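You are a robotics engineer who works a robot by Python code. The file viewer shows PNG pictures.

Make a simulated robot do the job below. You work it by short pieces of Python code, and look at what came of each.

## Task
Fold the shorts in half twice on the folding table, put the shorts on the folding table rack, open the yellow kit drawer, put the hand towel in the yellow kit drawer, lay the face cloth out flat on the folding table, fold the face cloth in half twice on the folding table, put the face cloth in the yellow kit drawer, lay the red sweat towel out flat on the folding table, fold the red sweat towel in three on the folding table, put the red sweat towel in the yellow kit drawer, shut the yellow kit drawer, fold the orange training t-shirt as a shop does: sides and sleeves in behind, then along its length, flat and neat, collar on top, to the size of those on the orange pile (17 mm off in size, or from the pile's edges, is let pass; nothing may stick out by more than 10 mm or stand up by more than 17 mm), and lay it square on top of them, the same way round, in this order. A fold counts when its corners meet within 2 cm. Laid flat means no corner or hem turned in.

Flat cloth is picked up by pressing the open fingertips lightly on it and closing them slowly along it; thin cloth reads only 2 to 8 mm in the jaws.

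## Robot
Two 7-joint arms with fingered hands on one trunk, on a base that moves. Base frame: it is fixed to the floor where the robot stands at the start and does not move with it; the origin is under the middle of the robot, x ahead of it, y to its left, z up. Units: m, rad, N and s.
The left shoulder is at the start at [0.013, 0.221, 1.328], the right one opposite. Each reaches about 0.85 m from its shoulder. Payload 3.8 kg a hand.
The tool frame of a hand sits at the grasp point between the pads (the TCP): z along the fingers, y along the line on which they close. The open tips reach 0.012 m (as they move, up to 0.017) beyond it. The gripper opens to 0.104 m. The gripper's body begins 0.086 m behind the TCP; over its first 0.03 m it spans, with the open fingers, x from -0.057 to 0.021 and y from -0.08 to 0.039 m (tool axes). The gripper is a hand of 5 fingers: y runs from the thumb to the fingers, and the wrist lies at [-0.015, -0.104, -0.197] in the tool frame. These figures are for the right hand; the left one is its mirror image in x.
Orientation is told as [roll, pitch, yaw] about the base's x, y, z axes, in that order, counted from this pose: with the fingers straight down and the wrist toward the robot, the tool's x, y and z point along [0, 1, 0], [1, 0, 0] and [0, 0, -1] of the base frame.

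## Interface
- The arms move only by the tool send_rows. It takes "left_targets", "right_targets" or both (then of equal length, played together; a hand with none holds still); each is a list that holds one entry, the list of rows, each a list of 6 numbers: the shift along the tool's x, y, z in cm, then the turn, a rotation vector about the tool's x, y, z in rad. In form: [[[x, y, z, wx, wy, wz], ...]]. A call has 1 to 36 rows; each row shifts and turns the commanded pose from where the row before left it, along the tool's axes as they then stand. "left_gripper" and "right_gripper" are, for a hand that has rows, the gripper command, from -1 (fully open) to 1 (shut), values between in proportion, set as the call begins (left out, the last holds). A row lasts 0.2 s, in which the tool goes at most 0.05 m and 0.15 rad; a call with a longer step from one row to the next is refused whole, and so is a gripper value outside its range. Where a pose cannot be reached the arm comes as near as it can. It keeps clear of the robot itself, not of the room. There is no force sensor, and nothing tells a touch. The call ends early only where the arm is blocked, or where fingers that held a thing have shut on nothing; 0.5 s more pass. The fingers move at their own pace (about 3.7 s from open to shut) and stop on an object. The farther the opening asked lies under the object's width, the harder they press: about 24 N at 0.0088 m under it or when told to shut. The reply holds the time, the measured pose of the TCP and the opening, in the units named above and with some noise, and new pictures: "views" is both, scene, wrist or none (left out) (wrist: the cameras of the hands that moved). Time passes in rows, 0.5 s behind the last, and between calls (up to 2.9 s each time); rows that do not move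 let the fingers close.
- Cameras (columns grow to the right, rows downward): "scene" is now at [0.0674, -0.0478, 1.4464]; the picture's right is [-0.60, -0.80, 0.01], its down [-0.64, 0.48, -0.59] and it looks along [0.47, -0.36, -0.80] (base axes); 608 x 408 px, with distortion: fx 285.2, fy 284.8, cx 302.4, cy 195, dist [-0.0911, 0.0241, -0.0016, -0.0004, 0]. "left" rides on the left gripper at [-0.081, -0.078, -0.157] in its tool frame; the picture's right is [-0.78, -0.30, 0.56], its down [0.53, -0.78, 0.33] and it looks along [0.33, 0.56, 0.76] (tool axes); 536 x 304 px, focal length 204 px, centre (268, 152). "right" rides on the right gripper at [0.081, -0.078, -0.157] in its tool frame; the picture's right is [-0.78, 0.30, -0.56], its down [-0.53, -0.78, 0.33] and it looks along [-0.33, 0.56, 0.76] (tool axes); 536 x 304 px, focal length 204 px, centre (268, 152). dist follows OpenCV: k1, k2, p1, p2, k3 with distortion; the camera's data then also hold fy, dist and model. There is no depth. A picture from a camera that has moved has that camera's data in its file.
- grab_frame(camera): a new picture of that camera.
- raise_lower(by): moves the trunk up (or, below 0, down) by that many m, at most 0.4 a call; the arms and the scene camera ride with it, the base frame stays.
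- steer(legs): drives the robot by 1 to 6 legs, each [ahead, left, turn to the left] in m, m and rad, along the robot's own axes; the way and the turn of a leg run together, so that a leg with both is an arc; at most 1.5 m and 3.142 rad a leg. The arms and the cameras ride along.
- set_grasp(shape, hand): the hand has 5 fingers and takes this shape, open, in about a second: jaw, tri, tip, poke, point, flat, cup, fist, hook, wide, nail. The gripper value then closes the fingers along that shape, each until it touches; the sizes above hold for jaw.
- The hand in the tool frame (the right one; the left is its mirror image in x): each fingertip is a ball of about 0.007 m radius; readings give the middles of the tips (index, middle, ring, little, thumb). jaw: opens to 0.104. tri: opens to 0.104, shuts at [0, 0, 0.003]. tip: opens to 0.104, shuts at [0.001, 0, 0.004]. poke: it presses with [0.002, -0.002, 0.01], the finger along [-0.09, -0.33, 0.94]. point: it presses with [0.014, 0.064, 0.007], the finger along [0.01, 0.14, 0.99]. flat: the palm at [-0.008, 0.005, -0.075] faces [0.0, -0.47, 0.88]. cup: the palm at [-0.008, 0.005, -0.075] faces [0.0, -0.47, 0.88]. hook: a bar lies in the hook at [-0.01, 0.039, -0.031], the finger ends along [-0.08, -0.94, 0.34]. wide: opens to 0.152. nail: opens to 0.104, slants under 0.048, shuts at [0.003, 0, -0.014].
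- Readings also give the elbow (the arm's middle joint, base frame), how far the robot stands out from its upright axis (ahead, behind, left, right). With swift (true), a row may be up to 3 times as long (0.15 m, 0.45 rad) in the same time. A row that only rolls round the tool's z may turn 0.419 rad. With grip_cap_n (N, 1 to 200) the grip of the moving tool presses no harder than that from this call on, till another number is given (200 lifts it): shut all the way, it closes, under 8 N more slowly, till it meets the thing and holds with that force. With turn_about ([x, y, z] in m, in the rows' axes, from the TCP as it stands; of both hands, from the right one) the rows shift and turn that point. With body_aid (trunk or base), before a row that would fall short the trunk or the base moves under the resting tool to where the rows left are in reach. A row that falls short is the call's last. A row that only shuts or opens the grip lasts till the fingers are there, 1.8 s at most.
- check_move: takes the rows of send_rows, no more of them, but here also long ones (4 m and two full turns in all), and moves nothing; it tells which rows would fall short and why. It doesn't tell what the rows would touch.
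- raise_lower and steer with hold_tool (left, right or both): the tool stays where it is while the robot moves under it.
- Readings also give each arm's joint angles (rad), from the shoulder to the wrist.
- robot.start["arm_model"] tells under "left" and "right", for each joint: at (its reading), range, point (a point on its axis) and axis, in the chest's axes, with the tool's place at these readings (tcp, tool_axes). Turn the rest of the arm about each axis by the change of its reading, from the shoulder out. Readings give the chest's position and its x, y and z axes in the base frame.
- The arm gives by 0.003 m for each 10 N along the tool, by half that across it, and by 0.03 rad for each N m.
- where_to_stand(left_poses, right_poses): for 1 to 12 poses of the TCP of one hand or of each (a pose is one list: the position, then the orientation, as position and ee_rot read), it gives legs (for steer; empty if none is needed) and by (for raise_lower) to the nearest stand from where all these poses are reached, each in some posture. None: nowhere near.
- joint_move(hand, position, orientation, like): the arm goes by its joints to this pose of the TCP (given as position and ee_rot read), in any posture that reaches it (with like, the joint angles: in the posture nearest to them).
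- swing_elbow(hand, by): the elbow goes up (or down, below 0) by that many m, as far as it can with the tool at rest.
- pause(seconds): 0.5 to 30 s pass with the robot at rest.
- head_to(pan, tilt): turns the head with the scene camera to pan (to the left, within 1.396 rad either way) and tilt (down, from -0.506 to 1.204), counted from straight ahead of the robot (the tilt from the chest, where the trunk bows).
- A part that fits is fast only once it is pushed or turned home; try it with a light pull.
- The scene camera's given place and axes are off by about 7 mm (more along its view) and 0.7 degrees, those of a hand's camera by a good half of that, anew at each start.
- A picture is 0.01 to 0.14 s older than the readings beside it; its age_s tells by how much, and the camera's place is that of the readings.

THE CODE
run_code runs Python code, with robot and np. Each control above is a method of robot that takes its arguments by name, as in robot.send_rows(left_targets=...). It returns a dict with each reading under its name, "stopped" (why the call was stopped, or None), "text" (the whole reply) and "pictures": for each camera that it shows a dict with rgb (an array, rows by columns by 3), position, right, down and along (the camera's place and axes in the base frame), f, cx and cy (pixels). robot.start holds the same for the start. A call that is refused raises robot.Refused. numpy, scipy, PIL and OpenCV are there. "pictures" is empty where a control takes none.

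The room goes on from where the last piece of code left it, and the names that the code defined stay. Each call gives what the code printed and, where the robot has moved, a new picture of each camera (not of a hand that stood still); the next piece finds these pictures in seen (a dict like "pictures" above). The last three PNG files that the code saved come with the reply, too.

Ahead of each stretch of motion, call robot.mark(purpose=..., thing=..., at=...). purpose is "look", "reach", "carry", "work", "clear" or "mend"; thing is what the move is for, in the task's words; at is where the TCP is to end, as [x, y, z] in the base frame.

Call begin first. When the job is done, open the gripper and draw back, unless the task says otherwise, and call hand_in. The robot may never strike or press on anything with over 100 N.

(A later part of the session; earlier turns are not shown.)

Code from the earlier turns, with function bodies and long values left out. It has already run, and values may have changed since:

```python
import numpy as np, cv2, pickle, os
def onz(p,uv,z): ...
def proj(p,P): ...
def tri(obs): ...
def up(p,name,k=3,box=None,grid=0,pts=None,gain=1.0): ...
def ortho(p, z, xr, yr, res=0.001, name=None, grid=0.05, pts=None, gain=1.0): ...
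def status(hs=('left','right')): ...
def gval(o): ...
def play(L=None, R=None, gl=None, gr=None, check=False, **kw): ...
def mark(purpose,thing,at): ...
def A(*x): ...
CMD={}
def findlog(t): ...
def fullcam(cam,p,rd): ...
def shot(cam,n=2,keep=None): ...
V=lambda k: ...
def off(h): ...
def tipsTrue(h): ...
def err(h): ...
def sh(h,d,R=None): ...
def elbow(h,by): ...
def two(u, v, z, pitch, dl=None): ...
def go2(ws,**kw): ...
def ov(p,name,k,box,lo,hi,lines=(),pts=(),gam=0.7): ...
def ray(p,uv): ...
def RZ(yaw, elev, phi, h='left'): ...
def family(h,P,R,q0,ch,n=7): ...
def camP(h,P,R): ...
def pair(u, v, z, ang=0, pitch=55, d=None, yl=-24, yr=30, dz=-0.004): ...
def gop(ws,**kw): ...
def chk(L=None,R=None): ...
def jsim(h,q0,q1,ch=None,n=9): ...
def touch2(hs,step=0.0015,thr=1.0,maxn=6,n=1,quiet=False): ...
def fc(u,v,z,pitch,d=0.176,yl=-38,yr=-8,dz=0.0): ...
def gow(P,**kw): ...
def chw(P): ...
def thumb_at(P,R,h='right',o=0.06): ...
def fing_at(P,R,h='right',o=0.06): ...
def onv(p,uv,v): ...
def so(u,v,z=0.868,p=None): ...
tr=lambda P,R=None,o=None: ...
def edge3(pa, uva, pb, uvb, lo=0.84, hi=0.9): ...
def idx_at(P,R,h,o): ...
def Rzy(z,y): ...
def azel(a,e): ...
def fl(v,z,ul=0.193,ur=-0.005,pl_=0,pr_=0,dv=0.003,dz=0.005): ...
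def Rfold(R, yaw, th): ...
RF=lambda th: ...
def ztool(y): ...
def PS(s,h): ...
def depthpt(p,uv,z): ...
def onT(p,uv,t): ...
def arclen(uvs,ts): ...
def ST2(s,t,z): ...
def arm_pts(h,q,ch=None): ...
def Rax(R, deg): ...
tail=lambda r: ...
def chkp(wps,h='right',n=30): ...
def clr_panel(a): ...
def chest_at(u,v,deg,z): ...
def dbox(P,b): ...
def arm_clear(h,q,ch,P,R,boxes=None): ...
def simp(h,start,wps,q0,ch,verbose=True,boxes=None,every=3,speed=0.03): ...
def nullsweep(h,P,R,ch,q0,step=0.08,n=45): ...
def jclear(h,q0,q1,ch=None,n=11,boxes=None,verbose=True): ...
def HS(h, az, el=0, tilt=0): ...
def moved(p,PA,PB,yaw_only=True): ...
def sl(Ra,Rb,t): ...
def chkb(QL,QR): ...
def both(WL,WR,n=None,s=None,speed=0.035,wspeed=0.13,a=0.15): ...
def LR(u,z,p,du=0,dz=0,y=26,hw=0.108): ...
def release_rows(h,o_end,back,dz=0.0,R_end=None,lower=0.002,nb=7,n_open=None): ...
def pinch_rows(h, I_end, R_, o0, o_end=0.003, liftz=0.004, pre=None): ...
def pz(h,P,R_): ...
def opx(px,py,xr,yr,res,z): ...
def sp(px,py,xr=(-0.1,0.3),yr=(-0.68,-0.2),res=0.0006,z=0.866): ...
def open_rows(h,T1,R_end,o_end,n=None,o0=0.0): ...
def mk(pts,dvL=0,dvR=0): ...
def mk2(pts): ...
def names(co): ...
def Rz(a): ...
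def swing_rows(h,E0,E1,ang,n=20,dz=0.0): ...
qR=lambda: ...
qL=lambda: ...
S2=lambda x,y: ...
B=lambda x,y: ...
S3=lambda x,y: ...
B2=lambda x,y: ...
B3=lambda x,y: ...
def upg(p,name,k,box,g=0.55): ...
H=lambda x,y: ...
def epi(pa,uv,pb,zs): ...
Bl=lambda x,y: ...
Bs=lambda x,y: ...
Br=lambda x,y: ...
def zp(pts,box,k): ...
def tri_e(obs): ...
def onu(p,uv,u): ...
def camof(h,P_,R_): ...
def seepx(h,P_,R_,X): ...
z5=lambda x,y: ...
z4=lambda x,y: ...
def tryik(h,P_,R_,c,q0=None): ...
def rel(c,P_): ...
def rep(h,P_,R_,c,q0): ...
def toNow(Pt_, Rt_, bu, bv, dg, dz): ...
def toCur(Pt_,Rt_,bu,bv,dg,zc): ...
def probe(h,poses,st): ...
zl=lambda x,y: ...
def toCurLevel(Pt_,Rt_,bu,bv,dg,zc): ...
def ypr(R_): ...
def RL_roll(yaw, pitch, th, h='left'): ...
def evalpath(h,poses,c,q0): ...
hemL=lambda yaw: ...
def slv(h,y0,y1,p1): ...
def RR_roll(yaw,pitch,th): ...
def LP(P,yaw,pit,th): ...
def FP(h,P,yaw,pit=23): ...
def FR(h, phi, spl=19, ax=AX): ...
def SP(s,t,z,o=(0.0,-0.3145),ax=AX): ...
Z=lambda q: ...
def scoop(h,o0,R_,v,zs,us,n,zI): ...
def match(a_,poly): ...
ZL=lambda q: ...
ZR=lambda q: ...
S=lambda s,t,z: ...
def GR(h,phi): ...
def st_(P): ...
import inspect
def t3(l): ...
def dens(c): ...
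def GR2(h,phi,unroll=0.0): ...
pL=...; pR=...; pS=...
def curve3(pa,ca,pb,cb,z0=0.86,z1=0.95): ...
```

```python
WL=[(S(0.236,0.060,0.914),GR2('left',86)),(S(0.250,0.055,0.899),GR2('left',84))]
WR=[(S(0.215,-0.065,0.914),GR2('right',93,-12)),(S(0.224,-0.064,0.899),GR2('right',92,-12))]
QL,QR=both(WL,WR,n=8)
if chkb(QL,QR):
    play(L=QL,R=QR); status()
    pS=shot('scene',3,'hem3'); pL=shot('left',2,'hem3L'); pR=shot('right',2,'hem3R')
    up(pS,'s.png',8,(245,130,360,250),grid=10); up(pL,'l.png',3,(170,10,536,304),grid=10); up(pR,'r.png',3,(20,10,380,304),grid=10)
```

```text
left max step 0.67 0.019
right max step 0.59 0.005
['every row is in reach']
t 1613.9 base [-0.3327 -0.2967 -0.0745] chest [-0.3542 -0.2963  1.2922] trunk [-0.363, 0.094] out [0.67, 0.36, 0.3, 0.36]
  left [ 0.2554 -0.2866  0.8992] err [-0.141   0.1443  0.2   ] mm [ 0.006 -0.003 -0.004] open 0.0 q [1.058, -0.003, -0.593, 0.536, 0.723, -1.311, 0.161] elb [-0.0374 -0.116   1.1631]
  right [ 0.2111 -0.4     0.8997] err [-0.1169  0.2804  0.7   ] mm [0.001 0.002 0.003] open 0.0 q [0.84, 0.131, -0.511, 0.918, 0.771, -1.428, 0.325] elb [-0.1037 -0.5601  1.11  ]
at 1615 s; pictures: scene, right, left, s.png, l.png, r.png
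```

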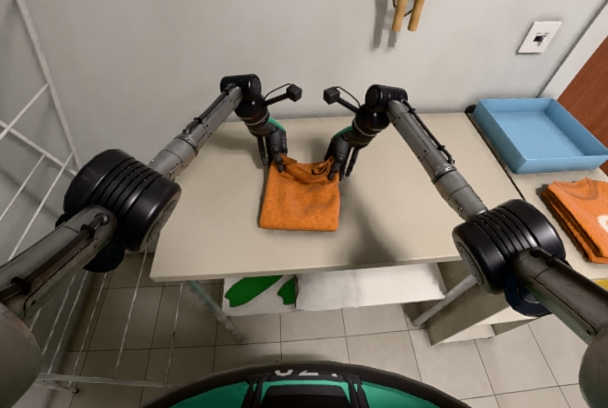

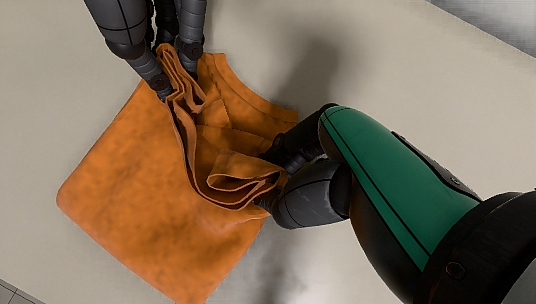

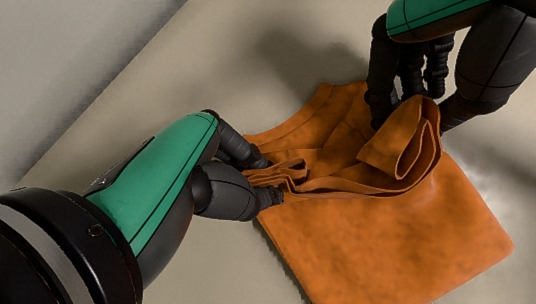

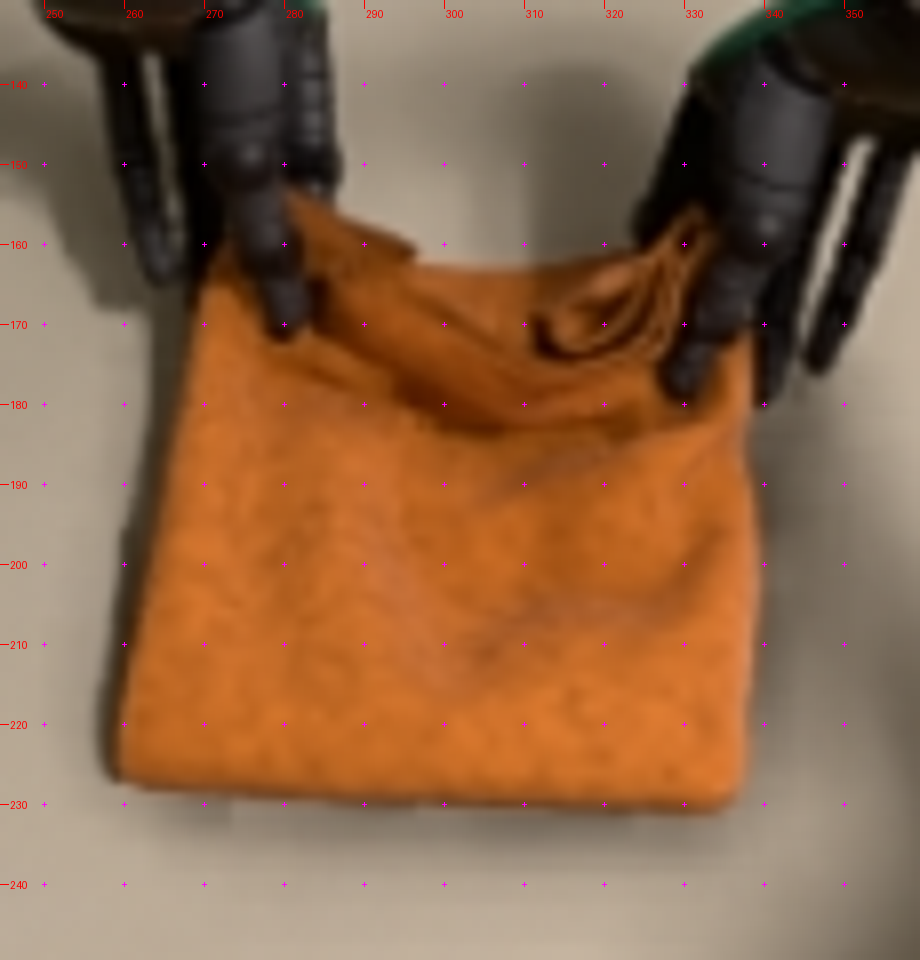

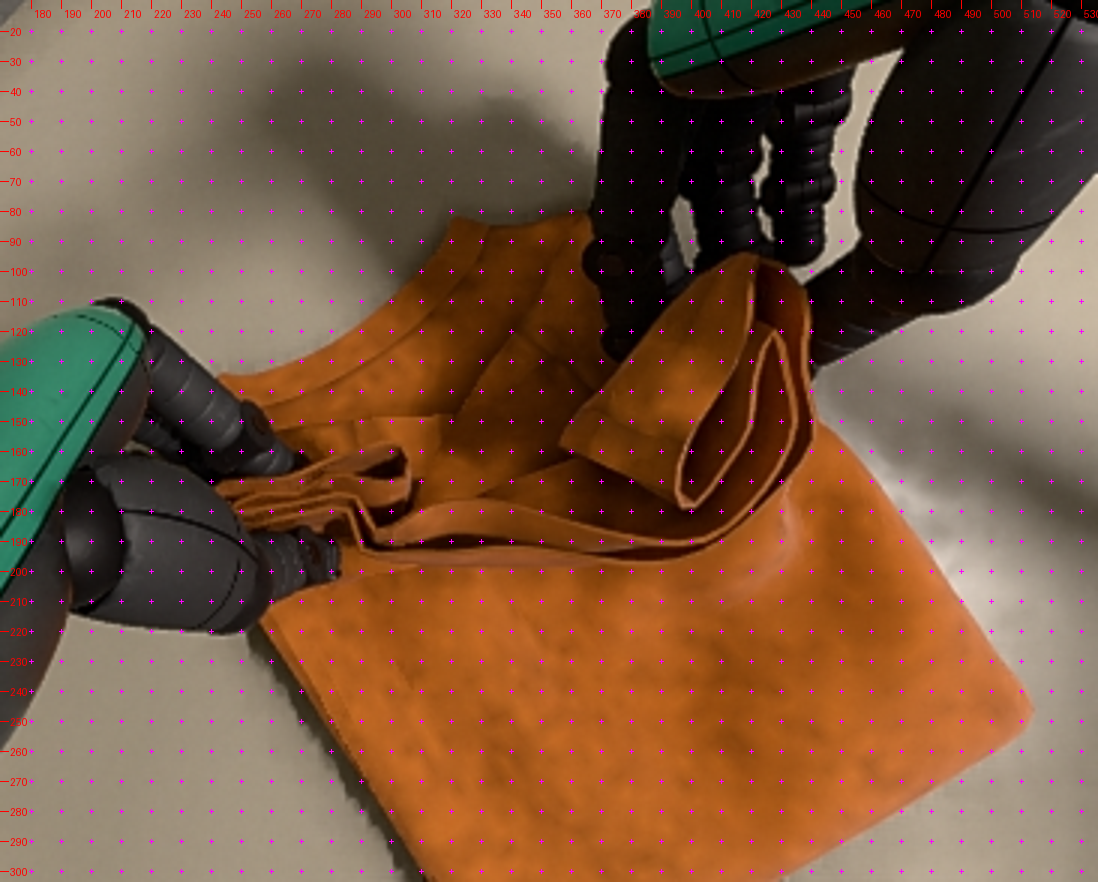

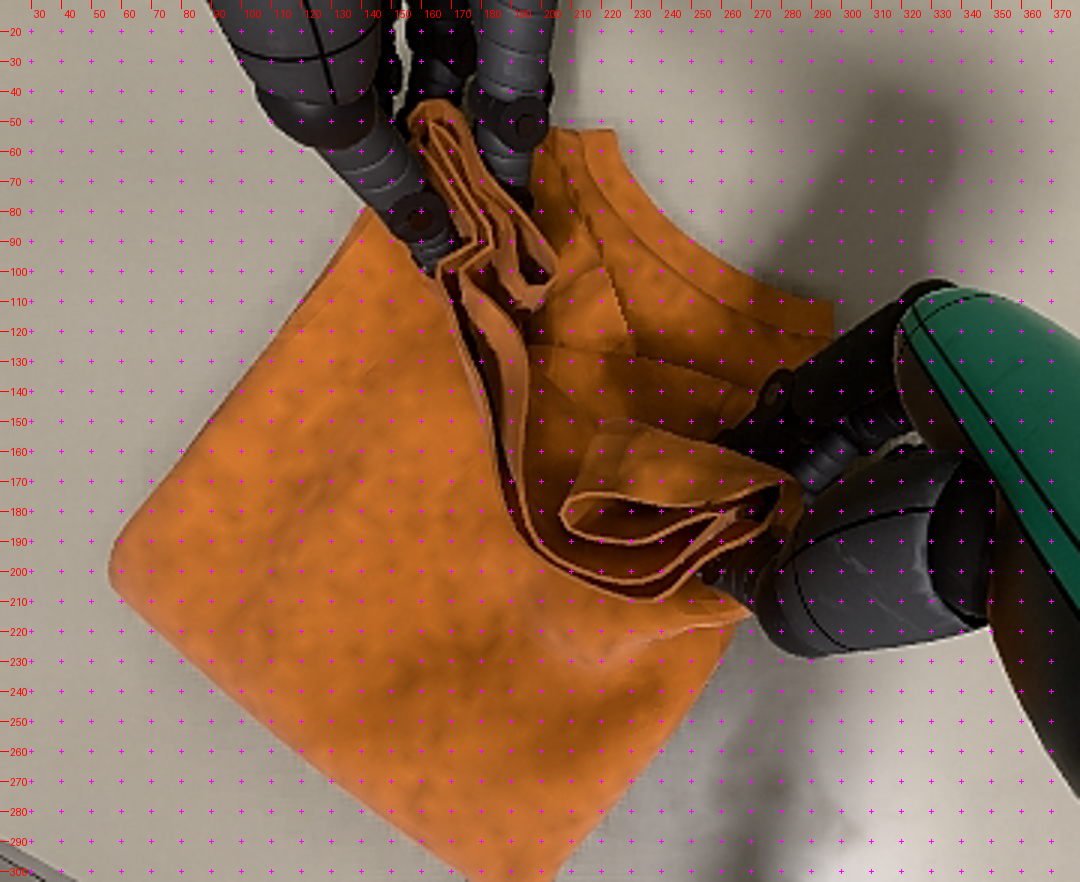

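```python
for nm,l in [('Ltip',[(pL,(242.5,134)),(pR,(224,52.5))]),
             ('Rtip',[(pL,(321,81.5)),(pR,(297,110))]),
             ('Rcorner',[(pS,(331.5,155.5)),(pL,(421,94)),(pR,(282,170))]),
             ('Lcorner',[(pS,(280,152)),(pR,(162,43))]),
             ('hem mid',[(pS,(318,180.5)),(pL,(405,194)),(pR,(203,199))]),
             ('Lbottom',[(pS,(259.5,226)),(pR,(56,201))]),
             ('Rbottom',[(pS,(336.5,229)),(pL,(513.5,247))]),
             ]:
    r=tri(l); print(nm,st_(r[0]),np.round(r[1],1).tolist())
print('Ltip',st_(onz(pR,(224,52.5),0.863)),'Rtip',st_(onz(pR,(297,110),0.863)),'Rsh',st_(onz(pL,(365,80),0.865)))
for uv in [(265,228.2),(300,229.6),(332,231)]: print(uv,st_(onz(pS,uv,0.872)))
print('left edge')
curve3(pR,[(142,79),(127,103),(110,124),(90,149),(70,175),(59,189)],pL,[(254,212),(256,216),(270,235),(285,259),(300,283),(312,303),(330,330)])
print('right edge')
curve3(pL,[(445,152),(460,170),(475,192),(490,213),(505,233)],pR,[(270,212),(264,221),(256,234),(246,248),(232,266),(218,283),(205,301),(195,314)])
```

```text
Ltip [0.3152 0.0564 0.8644] [[-0.1, -0.3], [-0.2, 0.2]]
Rtip [ 0.313  -0.0471  0.8637] [[-0.1, -0.5], [-0.3, 0.3]]
Rcorner [ 0.2471 -0.0659  0.949 ] [[-0.1, 0.2], [1.1, -0.7], [-0.2, -0.6]]
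Lcorner [0.2678 0.0604 0.9336] [[-0.6, -0.7], [1.6, 3.3]]
hem mid [ 0.1916 -0.0338  0.9203] [[-2.0, 0.3], [3.4, -3.9], [0.6, 1.5]]
Lbottom [0.0894 0.0866 0.8731] [[-0.5, -0.3], [1.1, 1.0]]
Rbottom [ 0.092  -0.0873  0.8794] [[0.6, -0.2], [-1.5, 1.0]]
Ltip [0.3161 0.0571 0.863 ] Rtip [ 0.3137 -0.0471  0.863 ] Rsh [ 0.2864 -0.0831  0.865 ]
(265, 228.2) [0.0847 0.0722 0.872 ]
(300, 229.6) [ 0.0877 -0.0058  0.872 ]
(332, 231) [ 0.0899 -0.0767  0.872 ]
left edge
(142, 79) [0.2376 0.0824 0.899 ] 0.1
(127, 103) [0.2111 0.0829 0.893 ] 0.1
(110, 124) [0.1859 0.0834 0.8915] 0.1
(90, 149) [0.1558 0.0844 0.889 ] 0.0
(70, 175) [0.1243 0.0855 0.8855] 0.2
(59, 189) [0.1073 0.0859 0.884 ] 1.3
right edge
(445, 152) [ 0.1911 -0.0875  0.8895] 0.2
(460, 170) [ 0.1722 -0.088   0.8895] 0.1
(475, 192) [ 0.1494 -0.0881  0.8865] 0.2
(490, 213) [ 0.1291 -0.0871  0.8865] 0.1
(505, 233) [ 0.1086 -0.0877  0.8845] 0.1
at 1615 s; pictures: none, as the robot has not moved
```

```python
ax_=S(1,0,0)-S(0,0,0)
QL=open_rows('left',ax_*0.014+A(0,0,-0.003),GR2('left',52),0.07)
QR=open_rows('right',ax_*0.020+A(0,0,-0.004),GR2('right',56,-12),0.07)
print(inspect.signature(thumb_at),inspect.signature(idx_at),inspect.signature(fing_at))
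for k in (0,2,4,6,9,len(QL)-1):
    o_=min(0.07,0.0056*(k+1)-0.002); row=[]
    for h,Q in (('left',QL),('right',QR)):
        P_,R_=Q[k]; sg=-1 if h=='left' else 1
        th=P_+off(h)+R_@A(0,-0.008-o_/2,0.003); ring=P_+off(h)+R_@A(-0.027*sg,0.008+o_/2,0.0); mid=P_+off(h)+R_@A(-0.011*sg,0.007+o_/2,0.004)
        row+= [st_(th),st_(mid)[[0,2]],st_(ring)[[2]]]
    print(k,*row)
chkb(QL,QR)
```

```text
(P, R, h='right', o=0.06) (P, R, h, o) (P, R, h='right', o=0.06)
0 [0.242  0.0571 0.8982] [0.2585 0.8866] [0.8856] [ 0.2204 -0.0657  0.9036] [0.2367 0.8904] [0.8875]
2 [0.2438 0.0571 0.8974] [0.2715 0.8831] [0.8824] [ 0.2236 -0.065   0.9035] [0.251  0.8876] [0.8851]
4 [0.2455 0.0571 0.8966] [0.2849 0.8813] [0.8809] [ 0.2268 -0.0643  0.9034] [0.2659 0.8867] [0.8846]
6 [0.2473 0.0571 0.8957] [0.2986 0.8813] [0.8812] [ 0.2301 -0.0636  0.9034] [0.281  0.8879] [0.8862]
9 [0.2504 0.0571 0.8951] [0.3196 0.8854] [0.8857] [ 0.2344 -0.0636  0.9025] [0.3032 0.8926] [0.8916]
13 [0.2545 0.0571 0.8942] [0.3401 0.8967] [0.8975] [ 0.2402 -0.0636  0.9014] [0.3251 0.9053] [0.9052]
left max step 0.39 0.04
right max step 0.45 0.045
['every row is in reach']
at 1619 s; pictures: scene
```

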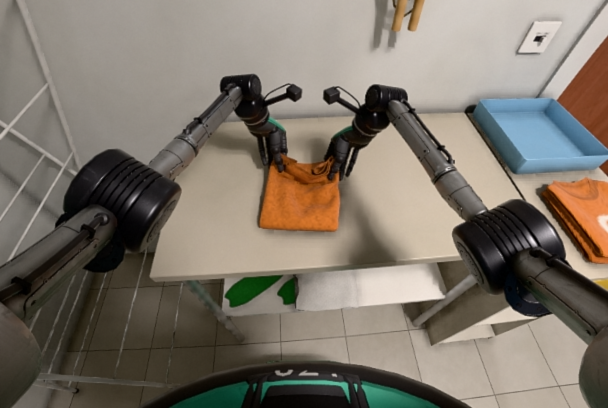

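```python
QL=open_rows('left',ax_*0.014+A(0,0,-0.001),GR2('left',47),0.07)
QR=open_rows('right',ax_*0.020+A(0,0,-0.008),GR2('right',54,-12),0.07)
mark('clear','orange training t-shirt',QL[-1][0])
play(L=QL,R=QR,gl=gval(0.07),gr=gval(0.07)); status()
pS=shot('scene',3,'hem4'); pL=shot('left',2,'hem4L'); pR=shot('right',2,'hem4R')
up(pS,'s.png',8,(245,130,360,250),grid=10); up(pL,'l.png',3,(170,10,536,304),grid=10); up(pR,'r.png',3,(20,10,380,304),grid=10)
```

```text
t 1622.4 base [-0.3327 -0.2967 -0.0745] chest [-0.3546 -0.2962  1.2923] trunk [-0.363, 0.094] out [0.7, 0.36, 0.34, 0.36]
  left [ 0.2999 -0.2986  0.9075] err [-0.9246  0.3837  0.2758] mm [-0.001 -0.    -0.003] open 0.0692 q [0.679, 0.197, -0.611, 1.189, 0.471, -0.843, 0.295] elb [-0.1005 -0.0524  1.0769]
  right [ 0.2656 -0.397   0.903 ] err [-0.98    0.7056  0.4638] mm [-0.001 -0.002  0.004] open 0.07 q [0.576, 0.236, -0.56, 1.33, 0.45, -0.897, 0.367] elb [-0.1629 -0.5855  1.0602]
at 1622 s; pictures: scene, right, left, s.png, l.png, r.png
```

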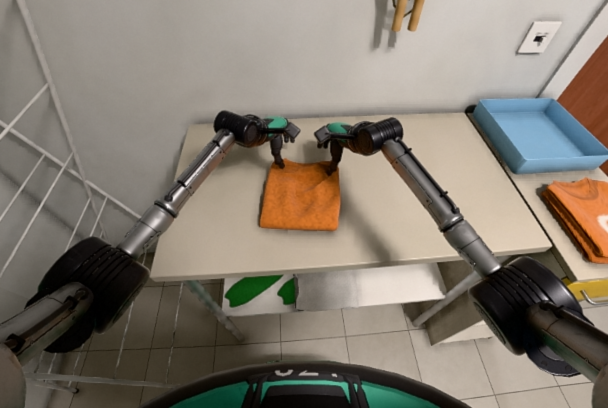

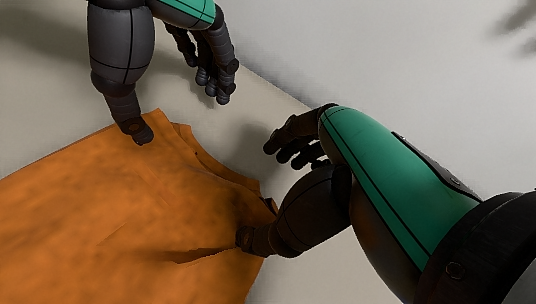

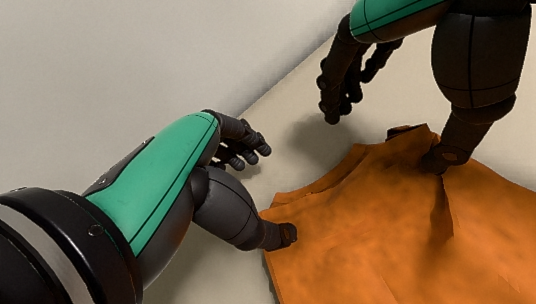

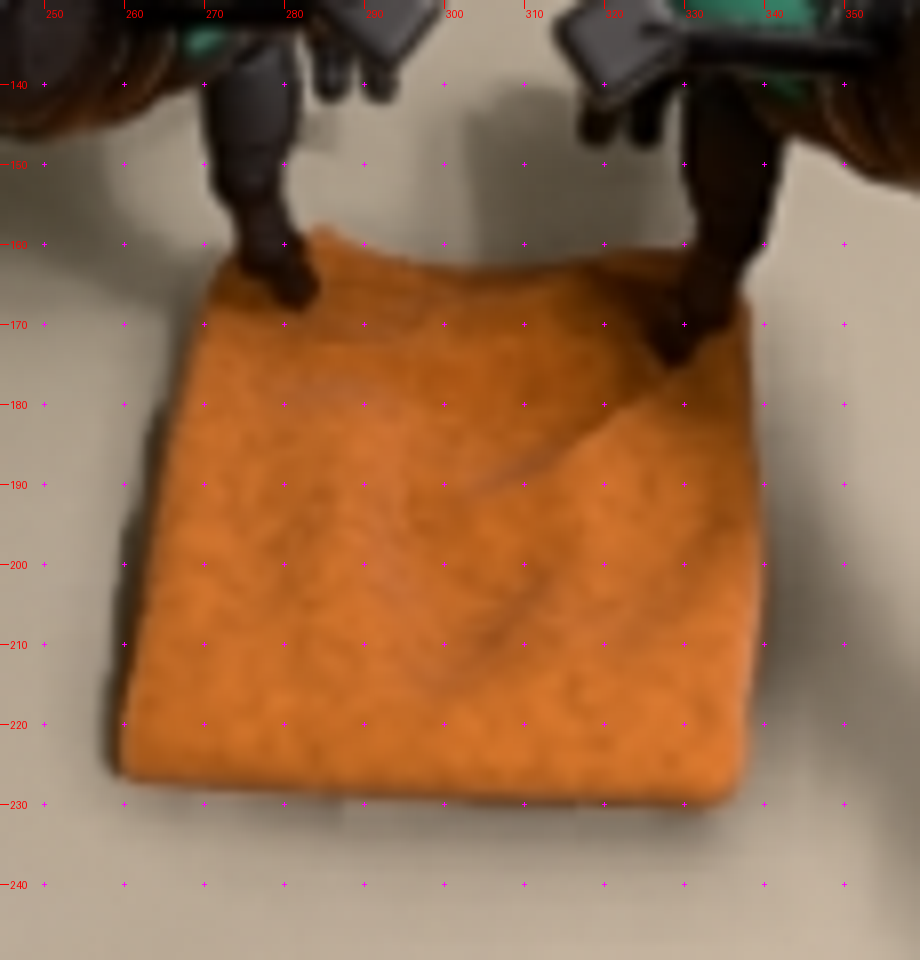

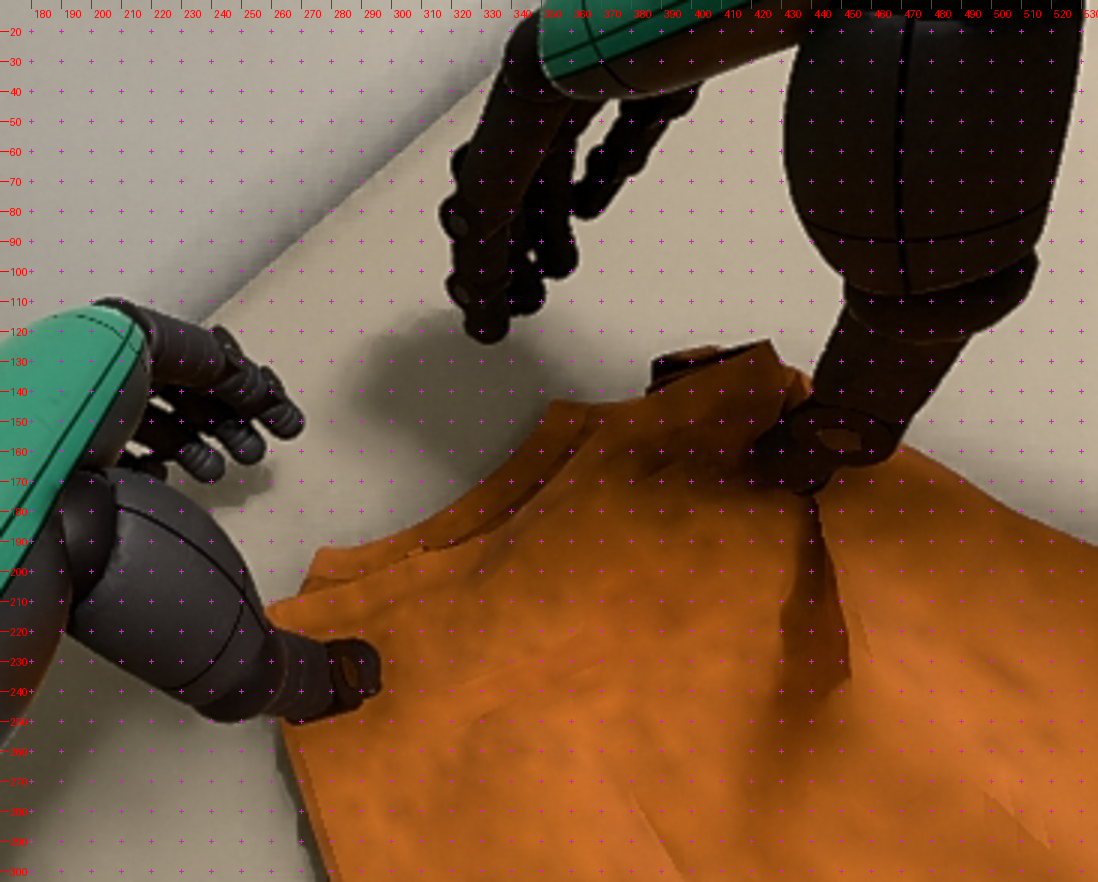

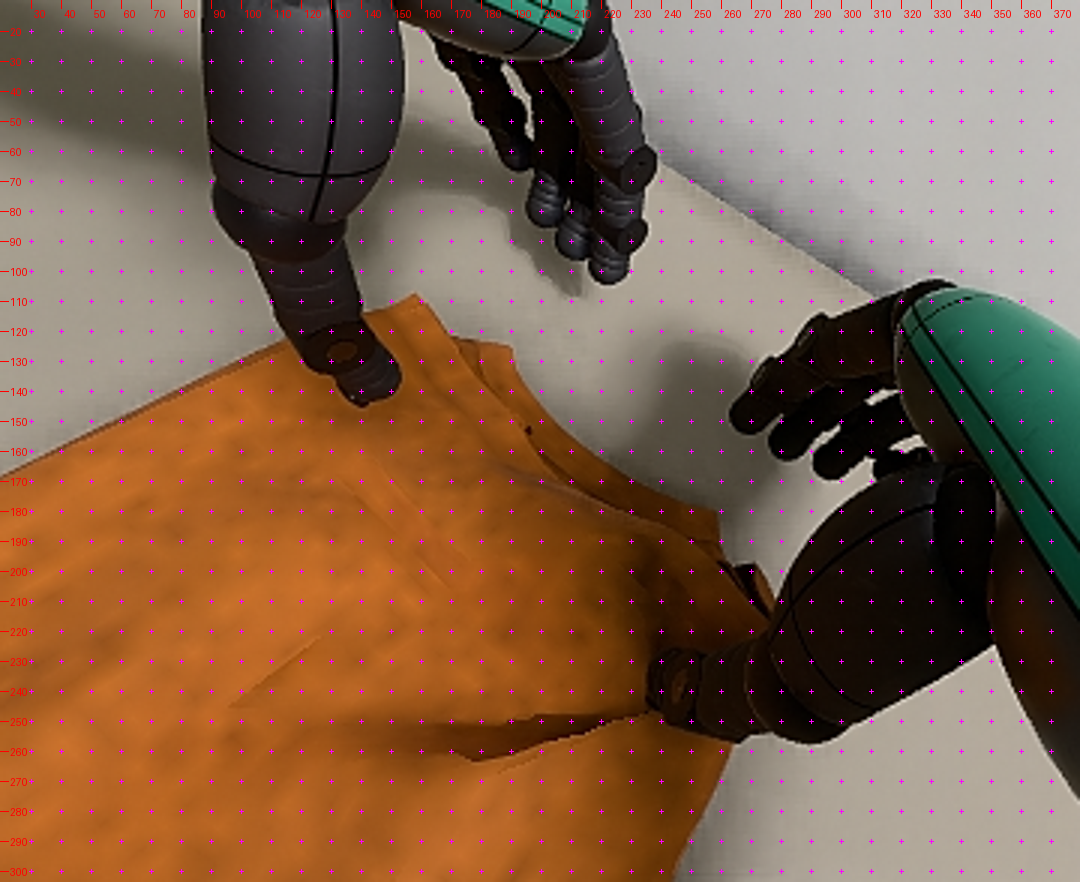

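```python
upg(pL,'l.png',7,(330,105,490,260),0.55); upg(pR,'r.png',6,(130,95,300,275),0.55)
for nm,l in [('Lhem',[(pL,(257,211)),(pR,(158.5,107.5))]),
             ('Ltip',[(pL,(275.5,192)),(pR,(190,125))]),
             ('Rtip',[(pL,(353,143)),(pR,(259,180))]),
             ('Rflapc',[(pL,(387,129)),(pR,(271,197.5))]),
             ('pleat end',[(pL,(453,235)),(pR,(179,263))]),
             ('dot',[(pL,(311,192)),(pR,(195.5,153))]),
             ]:
    r=tri(l); print(nm,st_(r[0]),np.round(r[1],1).tolist())
for h in ('left','right'): print(np.array([st_(t) for t in tipsTrue(h)]))
for z in (0.88,0.89,0.90,0.91): print(z,st_(onz(pL,(426,123),z)),proj(pS,onz(pL,(426,123),z)))
```

```text
Lhem [0.2904 0.0765 0.8899] [[0.1, 0.2], [0.2, -0.2]]
Ltip [0.3176 0.0575 0.8596] [[-0.0, -0.2], [-0.1, 0.1]]
Rtip [ 0.3175 -0.0476  0.8566] [[-0.1, -0.3], [-0.2, 0.2]]
Rflapc [ 0.2853 -0.0657  0.8935] [[0.3, 0.3], [0.3, -0.3]]
pleat end [ 0.1991 -0.0364  0.8944] [[-0.8, -1.0], [-0.8, 0.8]]
dot [0.2856 0.0224 0.8722] [[0.1, 0.2], [0.1, -0.1]]
[[0.3362 0.0381 0.9089]
 [0.3395 0.0545 0.9072]
 [0.3402 0.0706 0.907 ]
 [0.3434 0.0884 0.9165]
 [0.2534 0.0562 0.8963]]
[[ 0.3182 -0.0357  0.9095]
 [ 0.3238 -0.0503  0.9049]
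 [ 0.3288 -0.0677  0.9049]
 [ 0.333  -0.0845  0.9136]
 [ 0.2392 -0.062   0.8981]]
0.88 [ 0.2773 -0.098   0.88  ] [342.1134 167.4154]
0.89 [ 0.2721 -0.0917  0.89  ] [340.0372 166.0332]
0.9 [ 0.267  -0.0853  0.9   ] [337.8978 164.6097]
0.91 [ 0.2618 -0.079   0.91  ] [335.6925 163.1429]
at 1622 s; pictures: l.png, r.png
```

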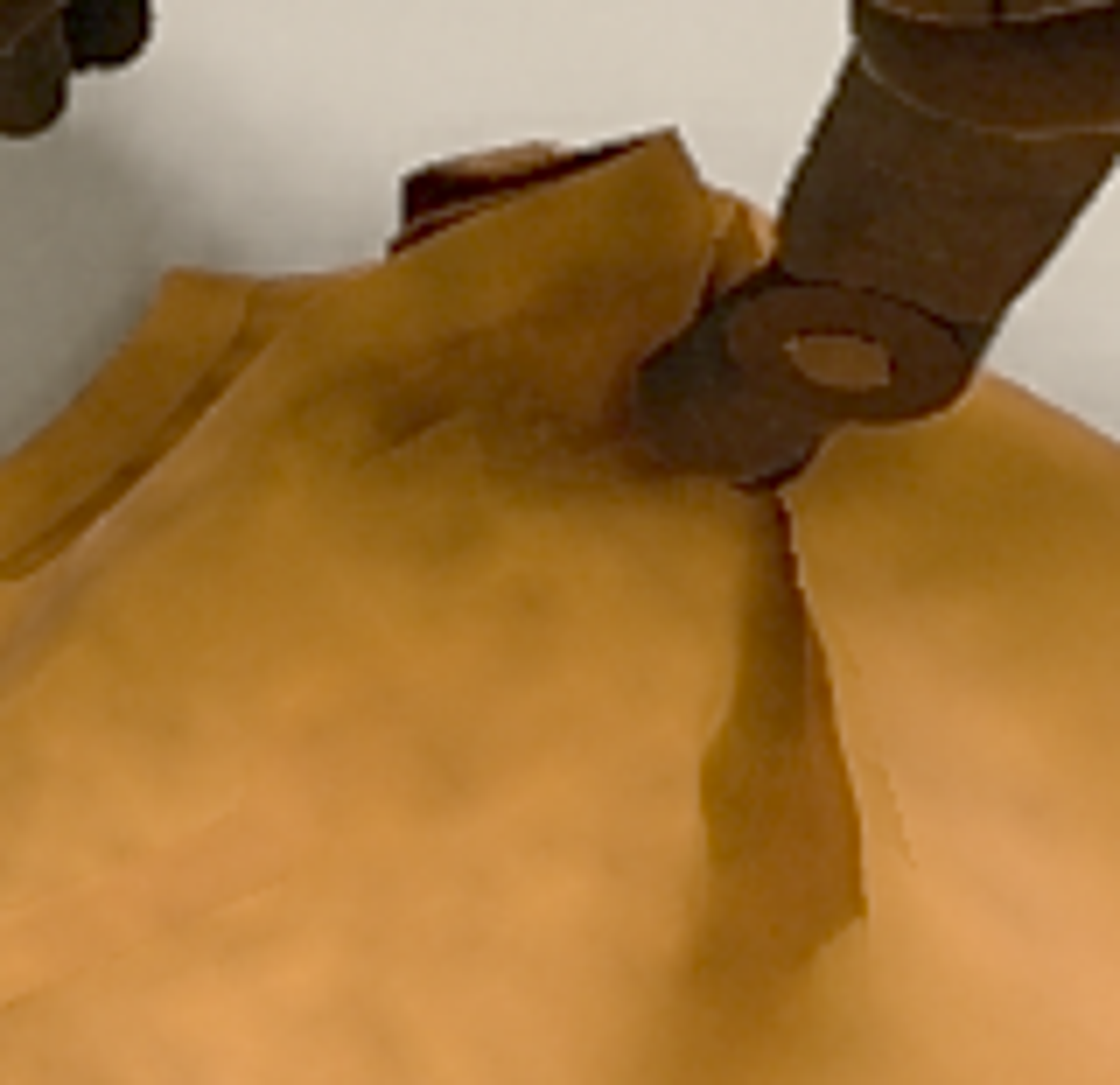

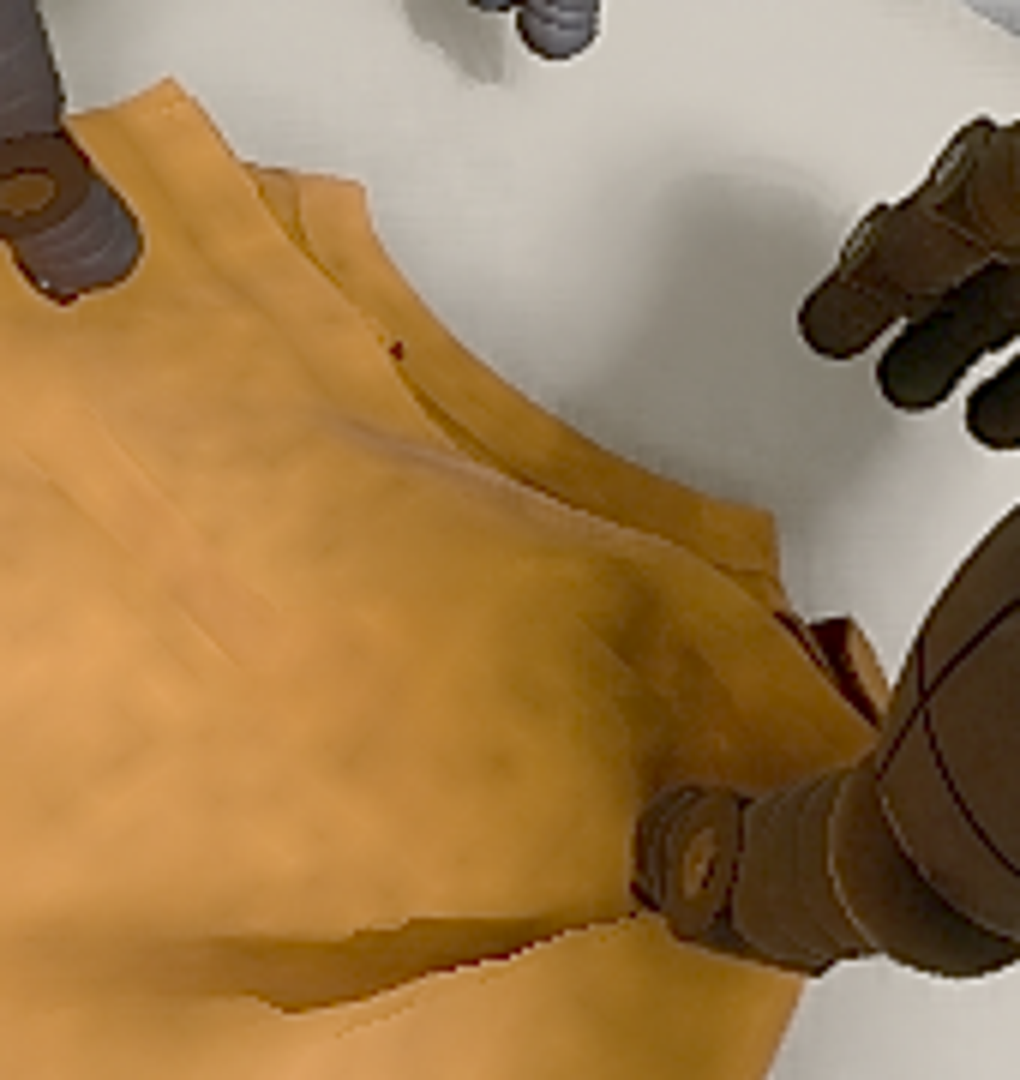

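```python
Pr,Rr=CMD['right']; Pl,Rl=CMD['left']
WR=[(Pr+ax_*0.012+A(0,-0.002,-0.006),Rr),(Pr+ax_*0.040+A(0,-0.003,-0.008),Rr),(Pr+ax_*0.052+A(0,-0.004,0.004),Rr),(Pr+ax_*0.035+A(0,-0.03,0.05),Rz(np.radians(10))@Rr)]
WL=[(Pl+ax_*0.010+A(0,0,-0.003),Rl),(Pl+ax_*0.026+A(0,0,-0.004),Rl),(Pl+ax_*0.032+A(0,0.002,0.008),Rl),(Pl+ax_*0.005+A(0,0.03,0.05),Rz(np.radians(-8))@Rl)]
QL,QR=both(WL,WR,n=16,s=np.array([0,0.18,0.5,0.66,1.0]))
if chkb(QL,QR):
    mark('work','orange training t-shirt',WR[1][0])
    play(L=QL,R=QR); status()
    pS=shot('scene',3,'hem5'); pL=shot('left',2,'hem5L'); pR=shot('right',2,'hem5R')
    up(pS,'s.png',8,(245,130,360,250),grid=10); upg(pL,'l.png',4,(230,100,500,304),0.6); upg(pR,'r.png',4,(40,100,310,304),0.6)
```

```text
left max step 1.56 0.03
right max step 1.36 0.038
['every row is in reach']
t 1626.1 base [-0.3327 -0.2967 -0.0745] chest [-0.3542 -0.2963  1.2923] trunk [-0.363, 0.094] out [0.72, 0.36, 0.36, 0.36]
  left [ 0.3058 -0.27    0.9573] err [ 0.0769 -0.2272  0.0758] mm [ 0.002 -0.003  0.   ] open 0.0692 q [0.74, 0.288, -0.569, 1.25, 0.712, -0.949, 0.066] elb [-0.0878 -0.0263  1.093 ]
  right [ 0.3005 -0.4331  0.953 ] err [-0.6757  0.0396  0.4638] mm [-0.002 -0.005  0.001] open 0.07 q [0.759, 0.276, -0.518, 1.169, 0.78, -0.96, 0.009] elb [-0.1257 -0.6002  1.0972]
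at 1626 s; pictures: scene, right, left, s.png, l.png, r.png
```

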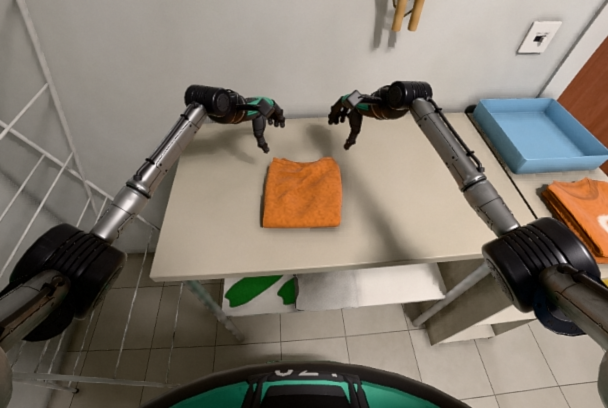

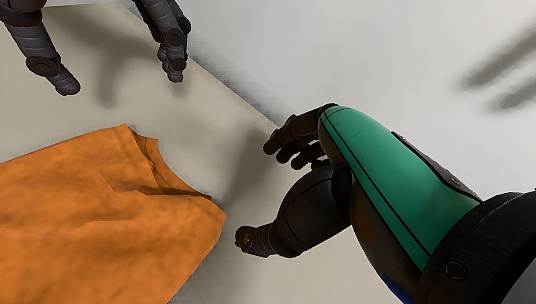

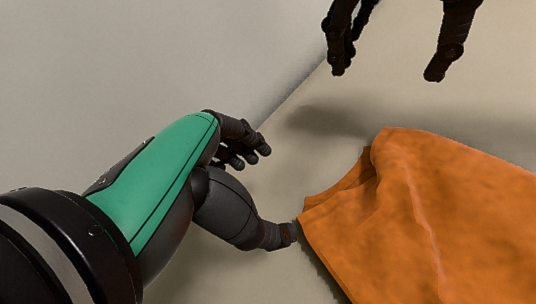

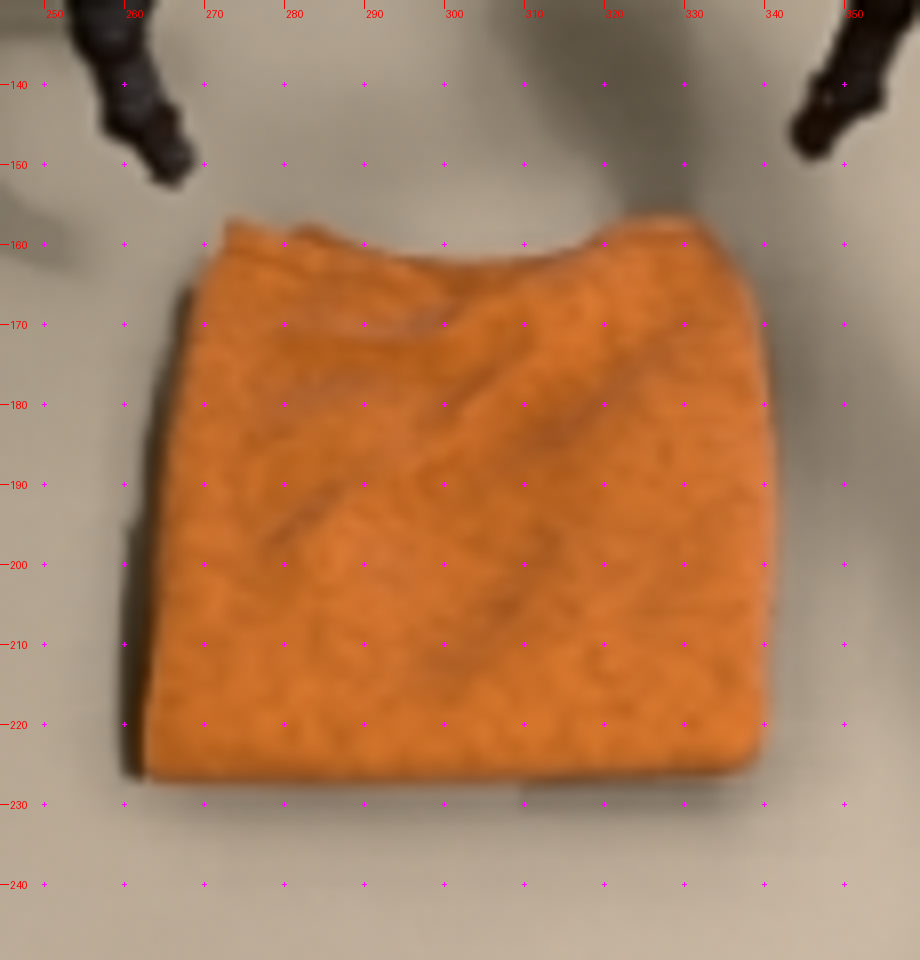

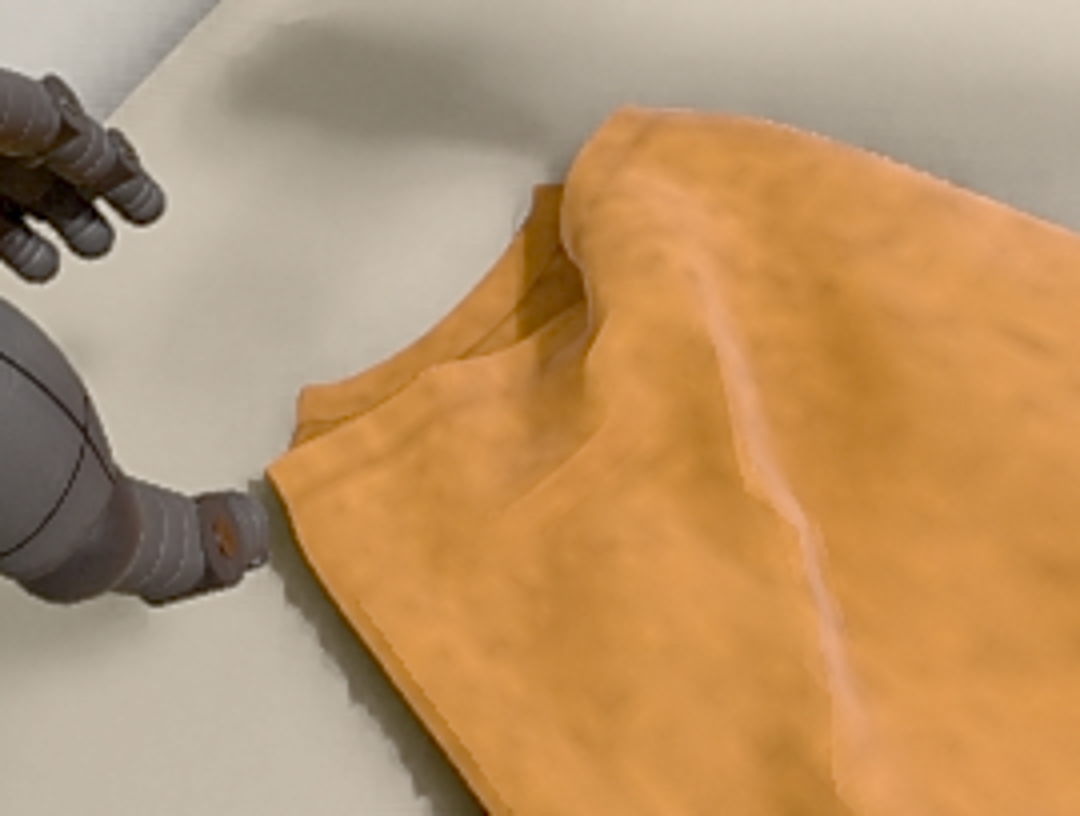

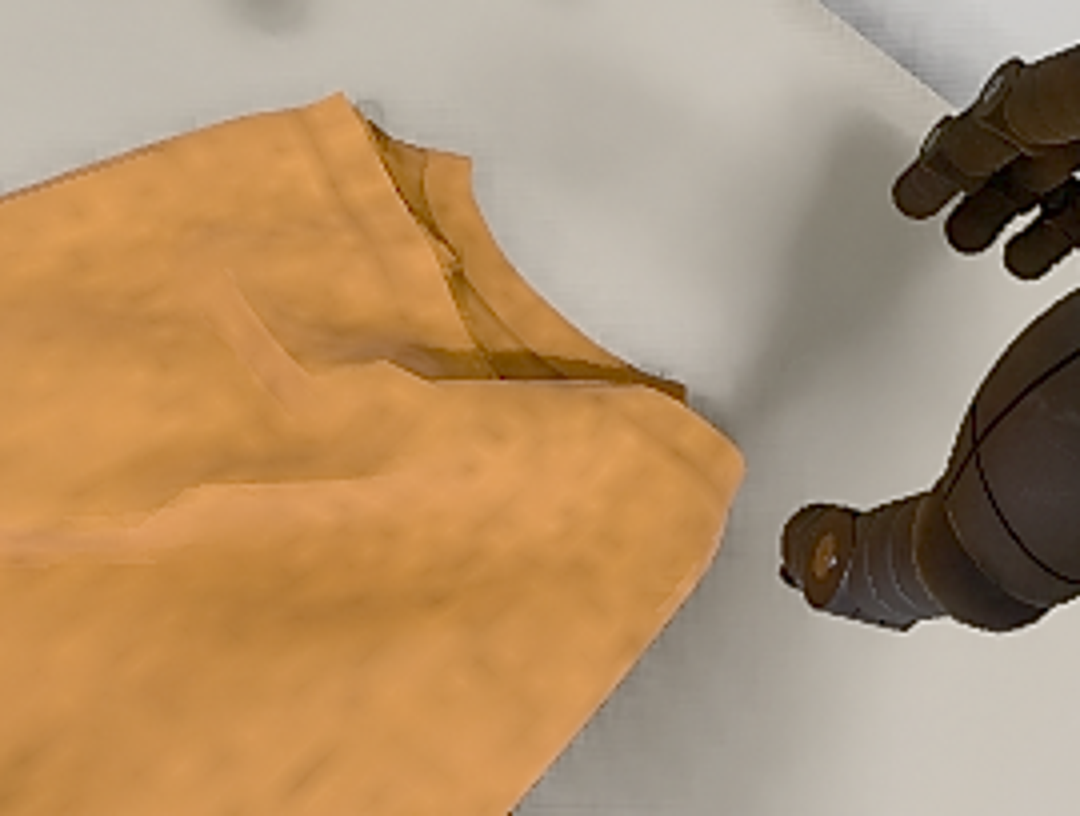

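```python
for nm,l in [('Lhem',[(pL,(297,218)),(pR,(125.5,123.3)),(pS,(273,156.8))]),
             ('Ltip',[(pL,(305.3,197)),(pR,(157.6,139.3))]),
             ('Rtip',[(pL,(364,146.3)),(pR,(211,196.5))]),
             ('Rhem',[(pL,(386,127)),(pR,(226,215)),(pS,(331,157))]),
             ('dot',[(pL,(337,191.5)),(pR,(154,165.5))]),
             ]:
    r=tri(l); print(nm,st_(r[0]),np.round(r[1],1).tolist())
print('hem right part')
curve3(pL,[(380,133),(373,142),(370.5,152),(372,162),(376,168),(377,180)],pR,[(226,213),(217,203),(205,197),(190,196),(165,195),(148,195),(137,190)])
print('right edge')
curve3(pR,[(225,222),(221,233),(213,248),(198,267),(180,288),(168,303)],pL,[(386,127),(400,127),(415,129),(430,133),(450,139),(475,149),(500,159),(535,173)])
print('left edge')
curve3(pR,[(117,127),(100,130),(80,136),(60,143),(42,149)],pL,[(297,218),(303,228),(307,240),(315,252),(328,270),(342,289),(353,303),(370,326)])
for uv in [(263,226),(300,227.3),(336,226)]: print(uv,st_(onz(pS,uv,0.872)))
for uv in [(262.5,220),(263.5,200),(266,180),(339.8,218),(341.3,200),(341,180),(339,168)]: print(uv,st_(onz(pS,uv,0.884)))
ortho(pS,0.88,(0.03,0.36),(-0.47,-0.19),0.0004,'s.png',0.02)
```

```text
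Lhem [0.2912 0.0833 0.887 ] [[-0.8, -1.8], [-1.1, -0.7], [0.2, 0.8]]
Ltip [0.3166 0.061  0.8616] [[-0.3, -0.3], [-0.3, 0.3]]
Rtip [ 0.3185 -0.0431  0.8603] [[-0.2, -0.2], [-0.2, 0.2]]
Rhem [ 0.3086 -0.0712  0.8819] [[-0.5, -1.0], [-1.8, -2.3], [1.0, 0.7]]
dot [0.2902 0.027  0.8688] [[0.3, 0.2], [0.2, -0.2]]
hem right part
(380, 133) [ 0.2925 -0.0463  0.907 ] 0.1
(373, 142) [ 0.3    -0.0424  0.8875] 0.1
(370.5, 152) [ 0.2969 -0.0341  0.8785] 0.1
(372, 162) [ 0.2853 -0.0243  0.8805] 0.1
(376, 168) [ 0.2734 -0.0182  0.889 ] 0.2
(377, 180) [ 0.264  -0.0091  0.8865] 0.1
right edge
(225, 222) [ 0.3051 -0.079   0.8745] 0.1
(221, 233) [ 0.2933 -0.0847  0.876 ] 0.1
(213, 248) [ 0.2772 -0.09    0.8765] 0.1
(198, 267) [ 0.2556 -0.0926  0.8795] 0.1
(180, 288) [ 0.2348 -0.0942  0.8805] 0.2
(168, 303) [ 0.2223 -0.0957  0.8795] 0.3
left edge
(117, 127) [0.2834 0.0849 0.882 ] 0.1
(100, 130) [0.2681 0.0886 0.882 ] 0.1
(80, 136) [0.2502 0.0901 0.8815] 0.2
(60, 143) [0.2336 0.0899 0.8815] 0.2
(42, 149) [0.2201 0.0893 0.8825] 0.1
(263, 226) [0.0899 0.0777 0.872 ]
(300, 227.3) [ 0.0936 -0.0052  0.872 ]
(336, 226) [ 0.1036 -0.0853  0.872 ]
(262.5, 220) [0.0981 0.0788 0.884 ]
(263.5, 200) [0.1534 0.0859 0.884 ]
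(266, 180) [0.215  0.0901 0.884 ]
(339.8, 218) [ 0.1177 -0.0924  0.884 ]
(341.3, 200) [ 0.1684 -0.0956  0.884 ]
(341, 180) [ 0.2303 -0.0948  0.884 ]
(339, 168) [ 0.2706 -0.0896  0.884 ]
at 1626 s; pictures: s.png
```

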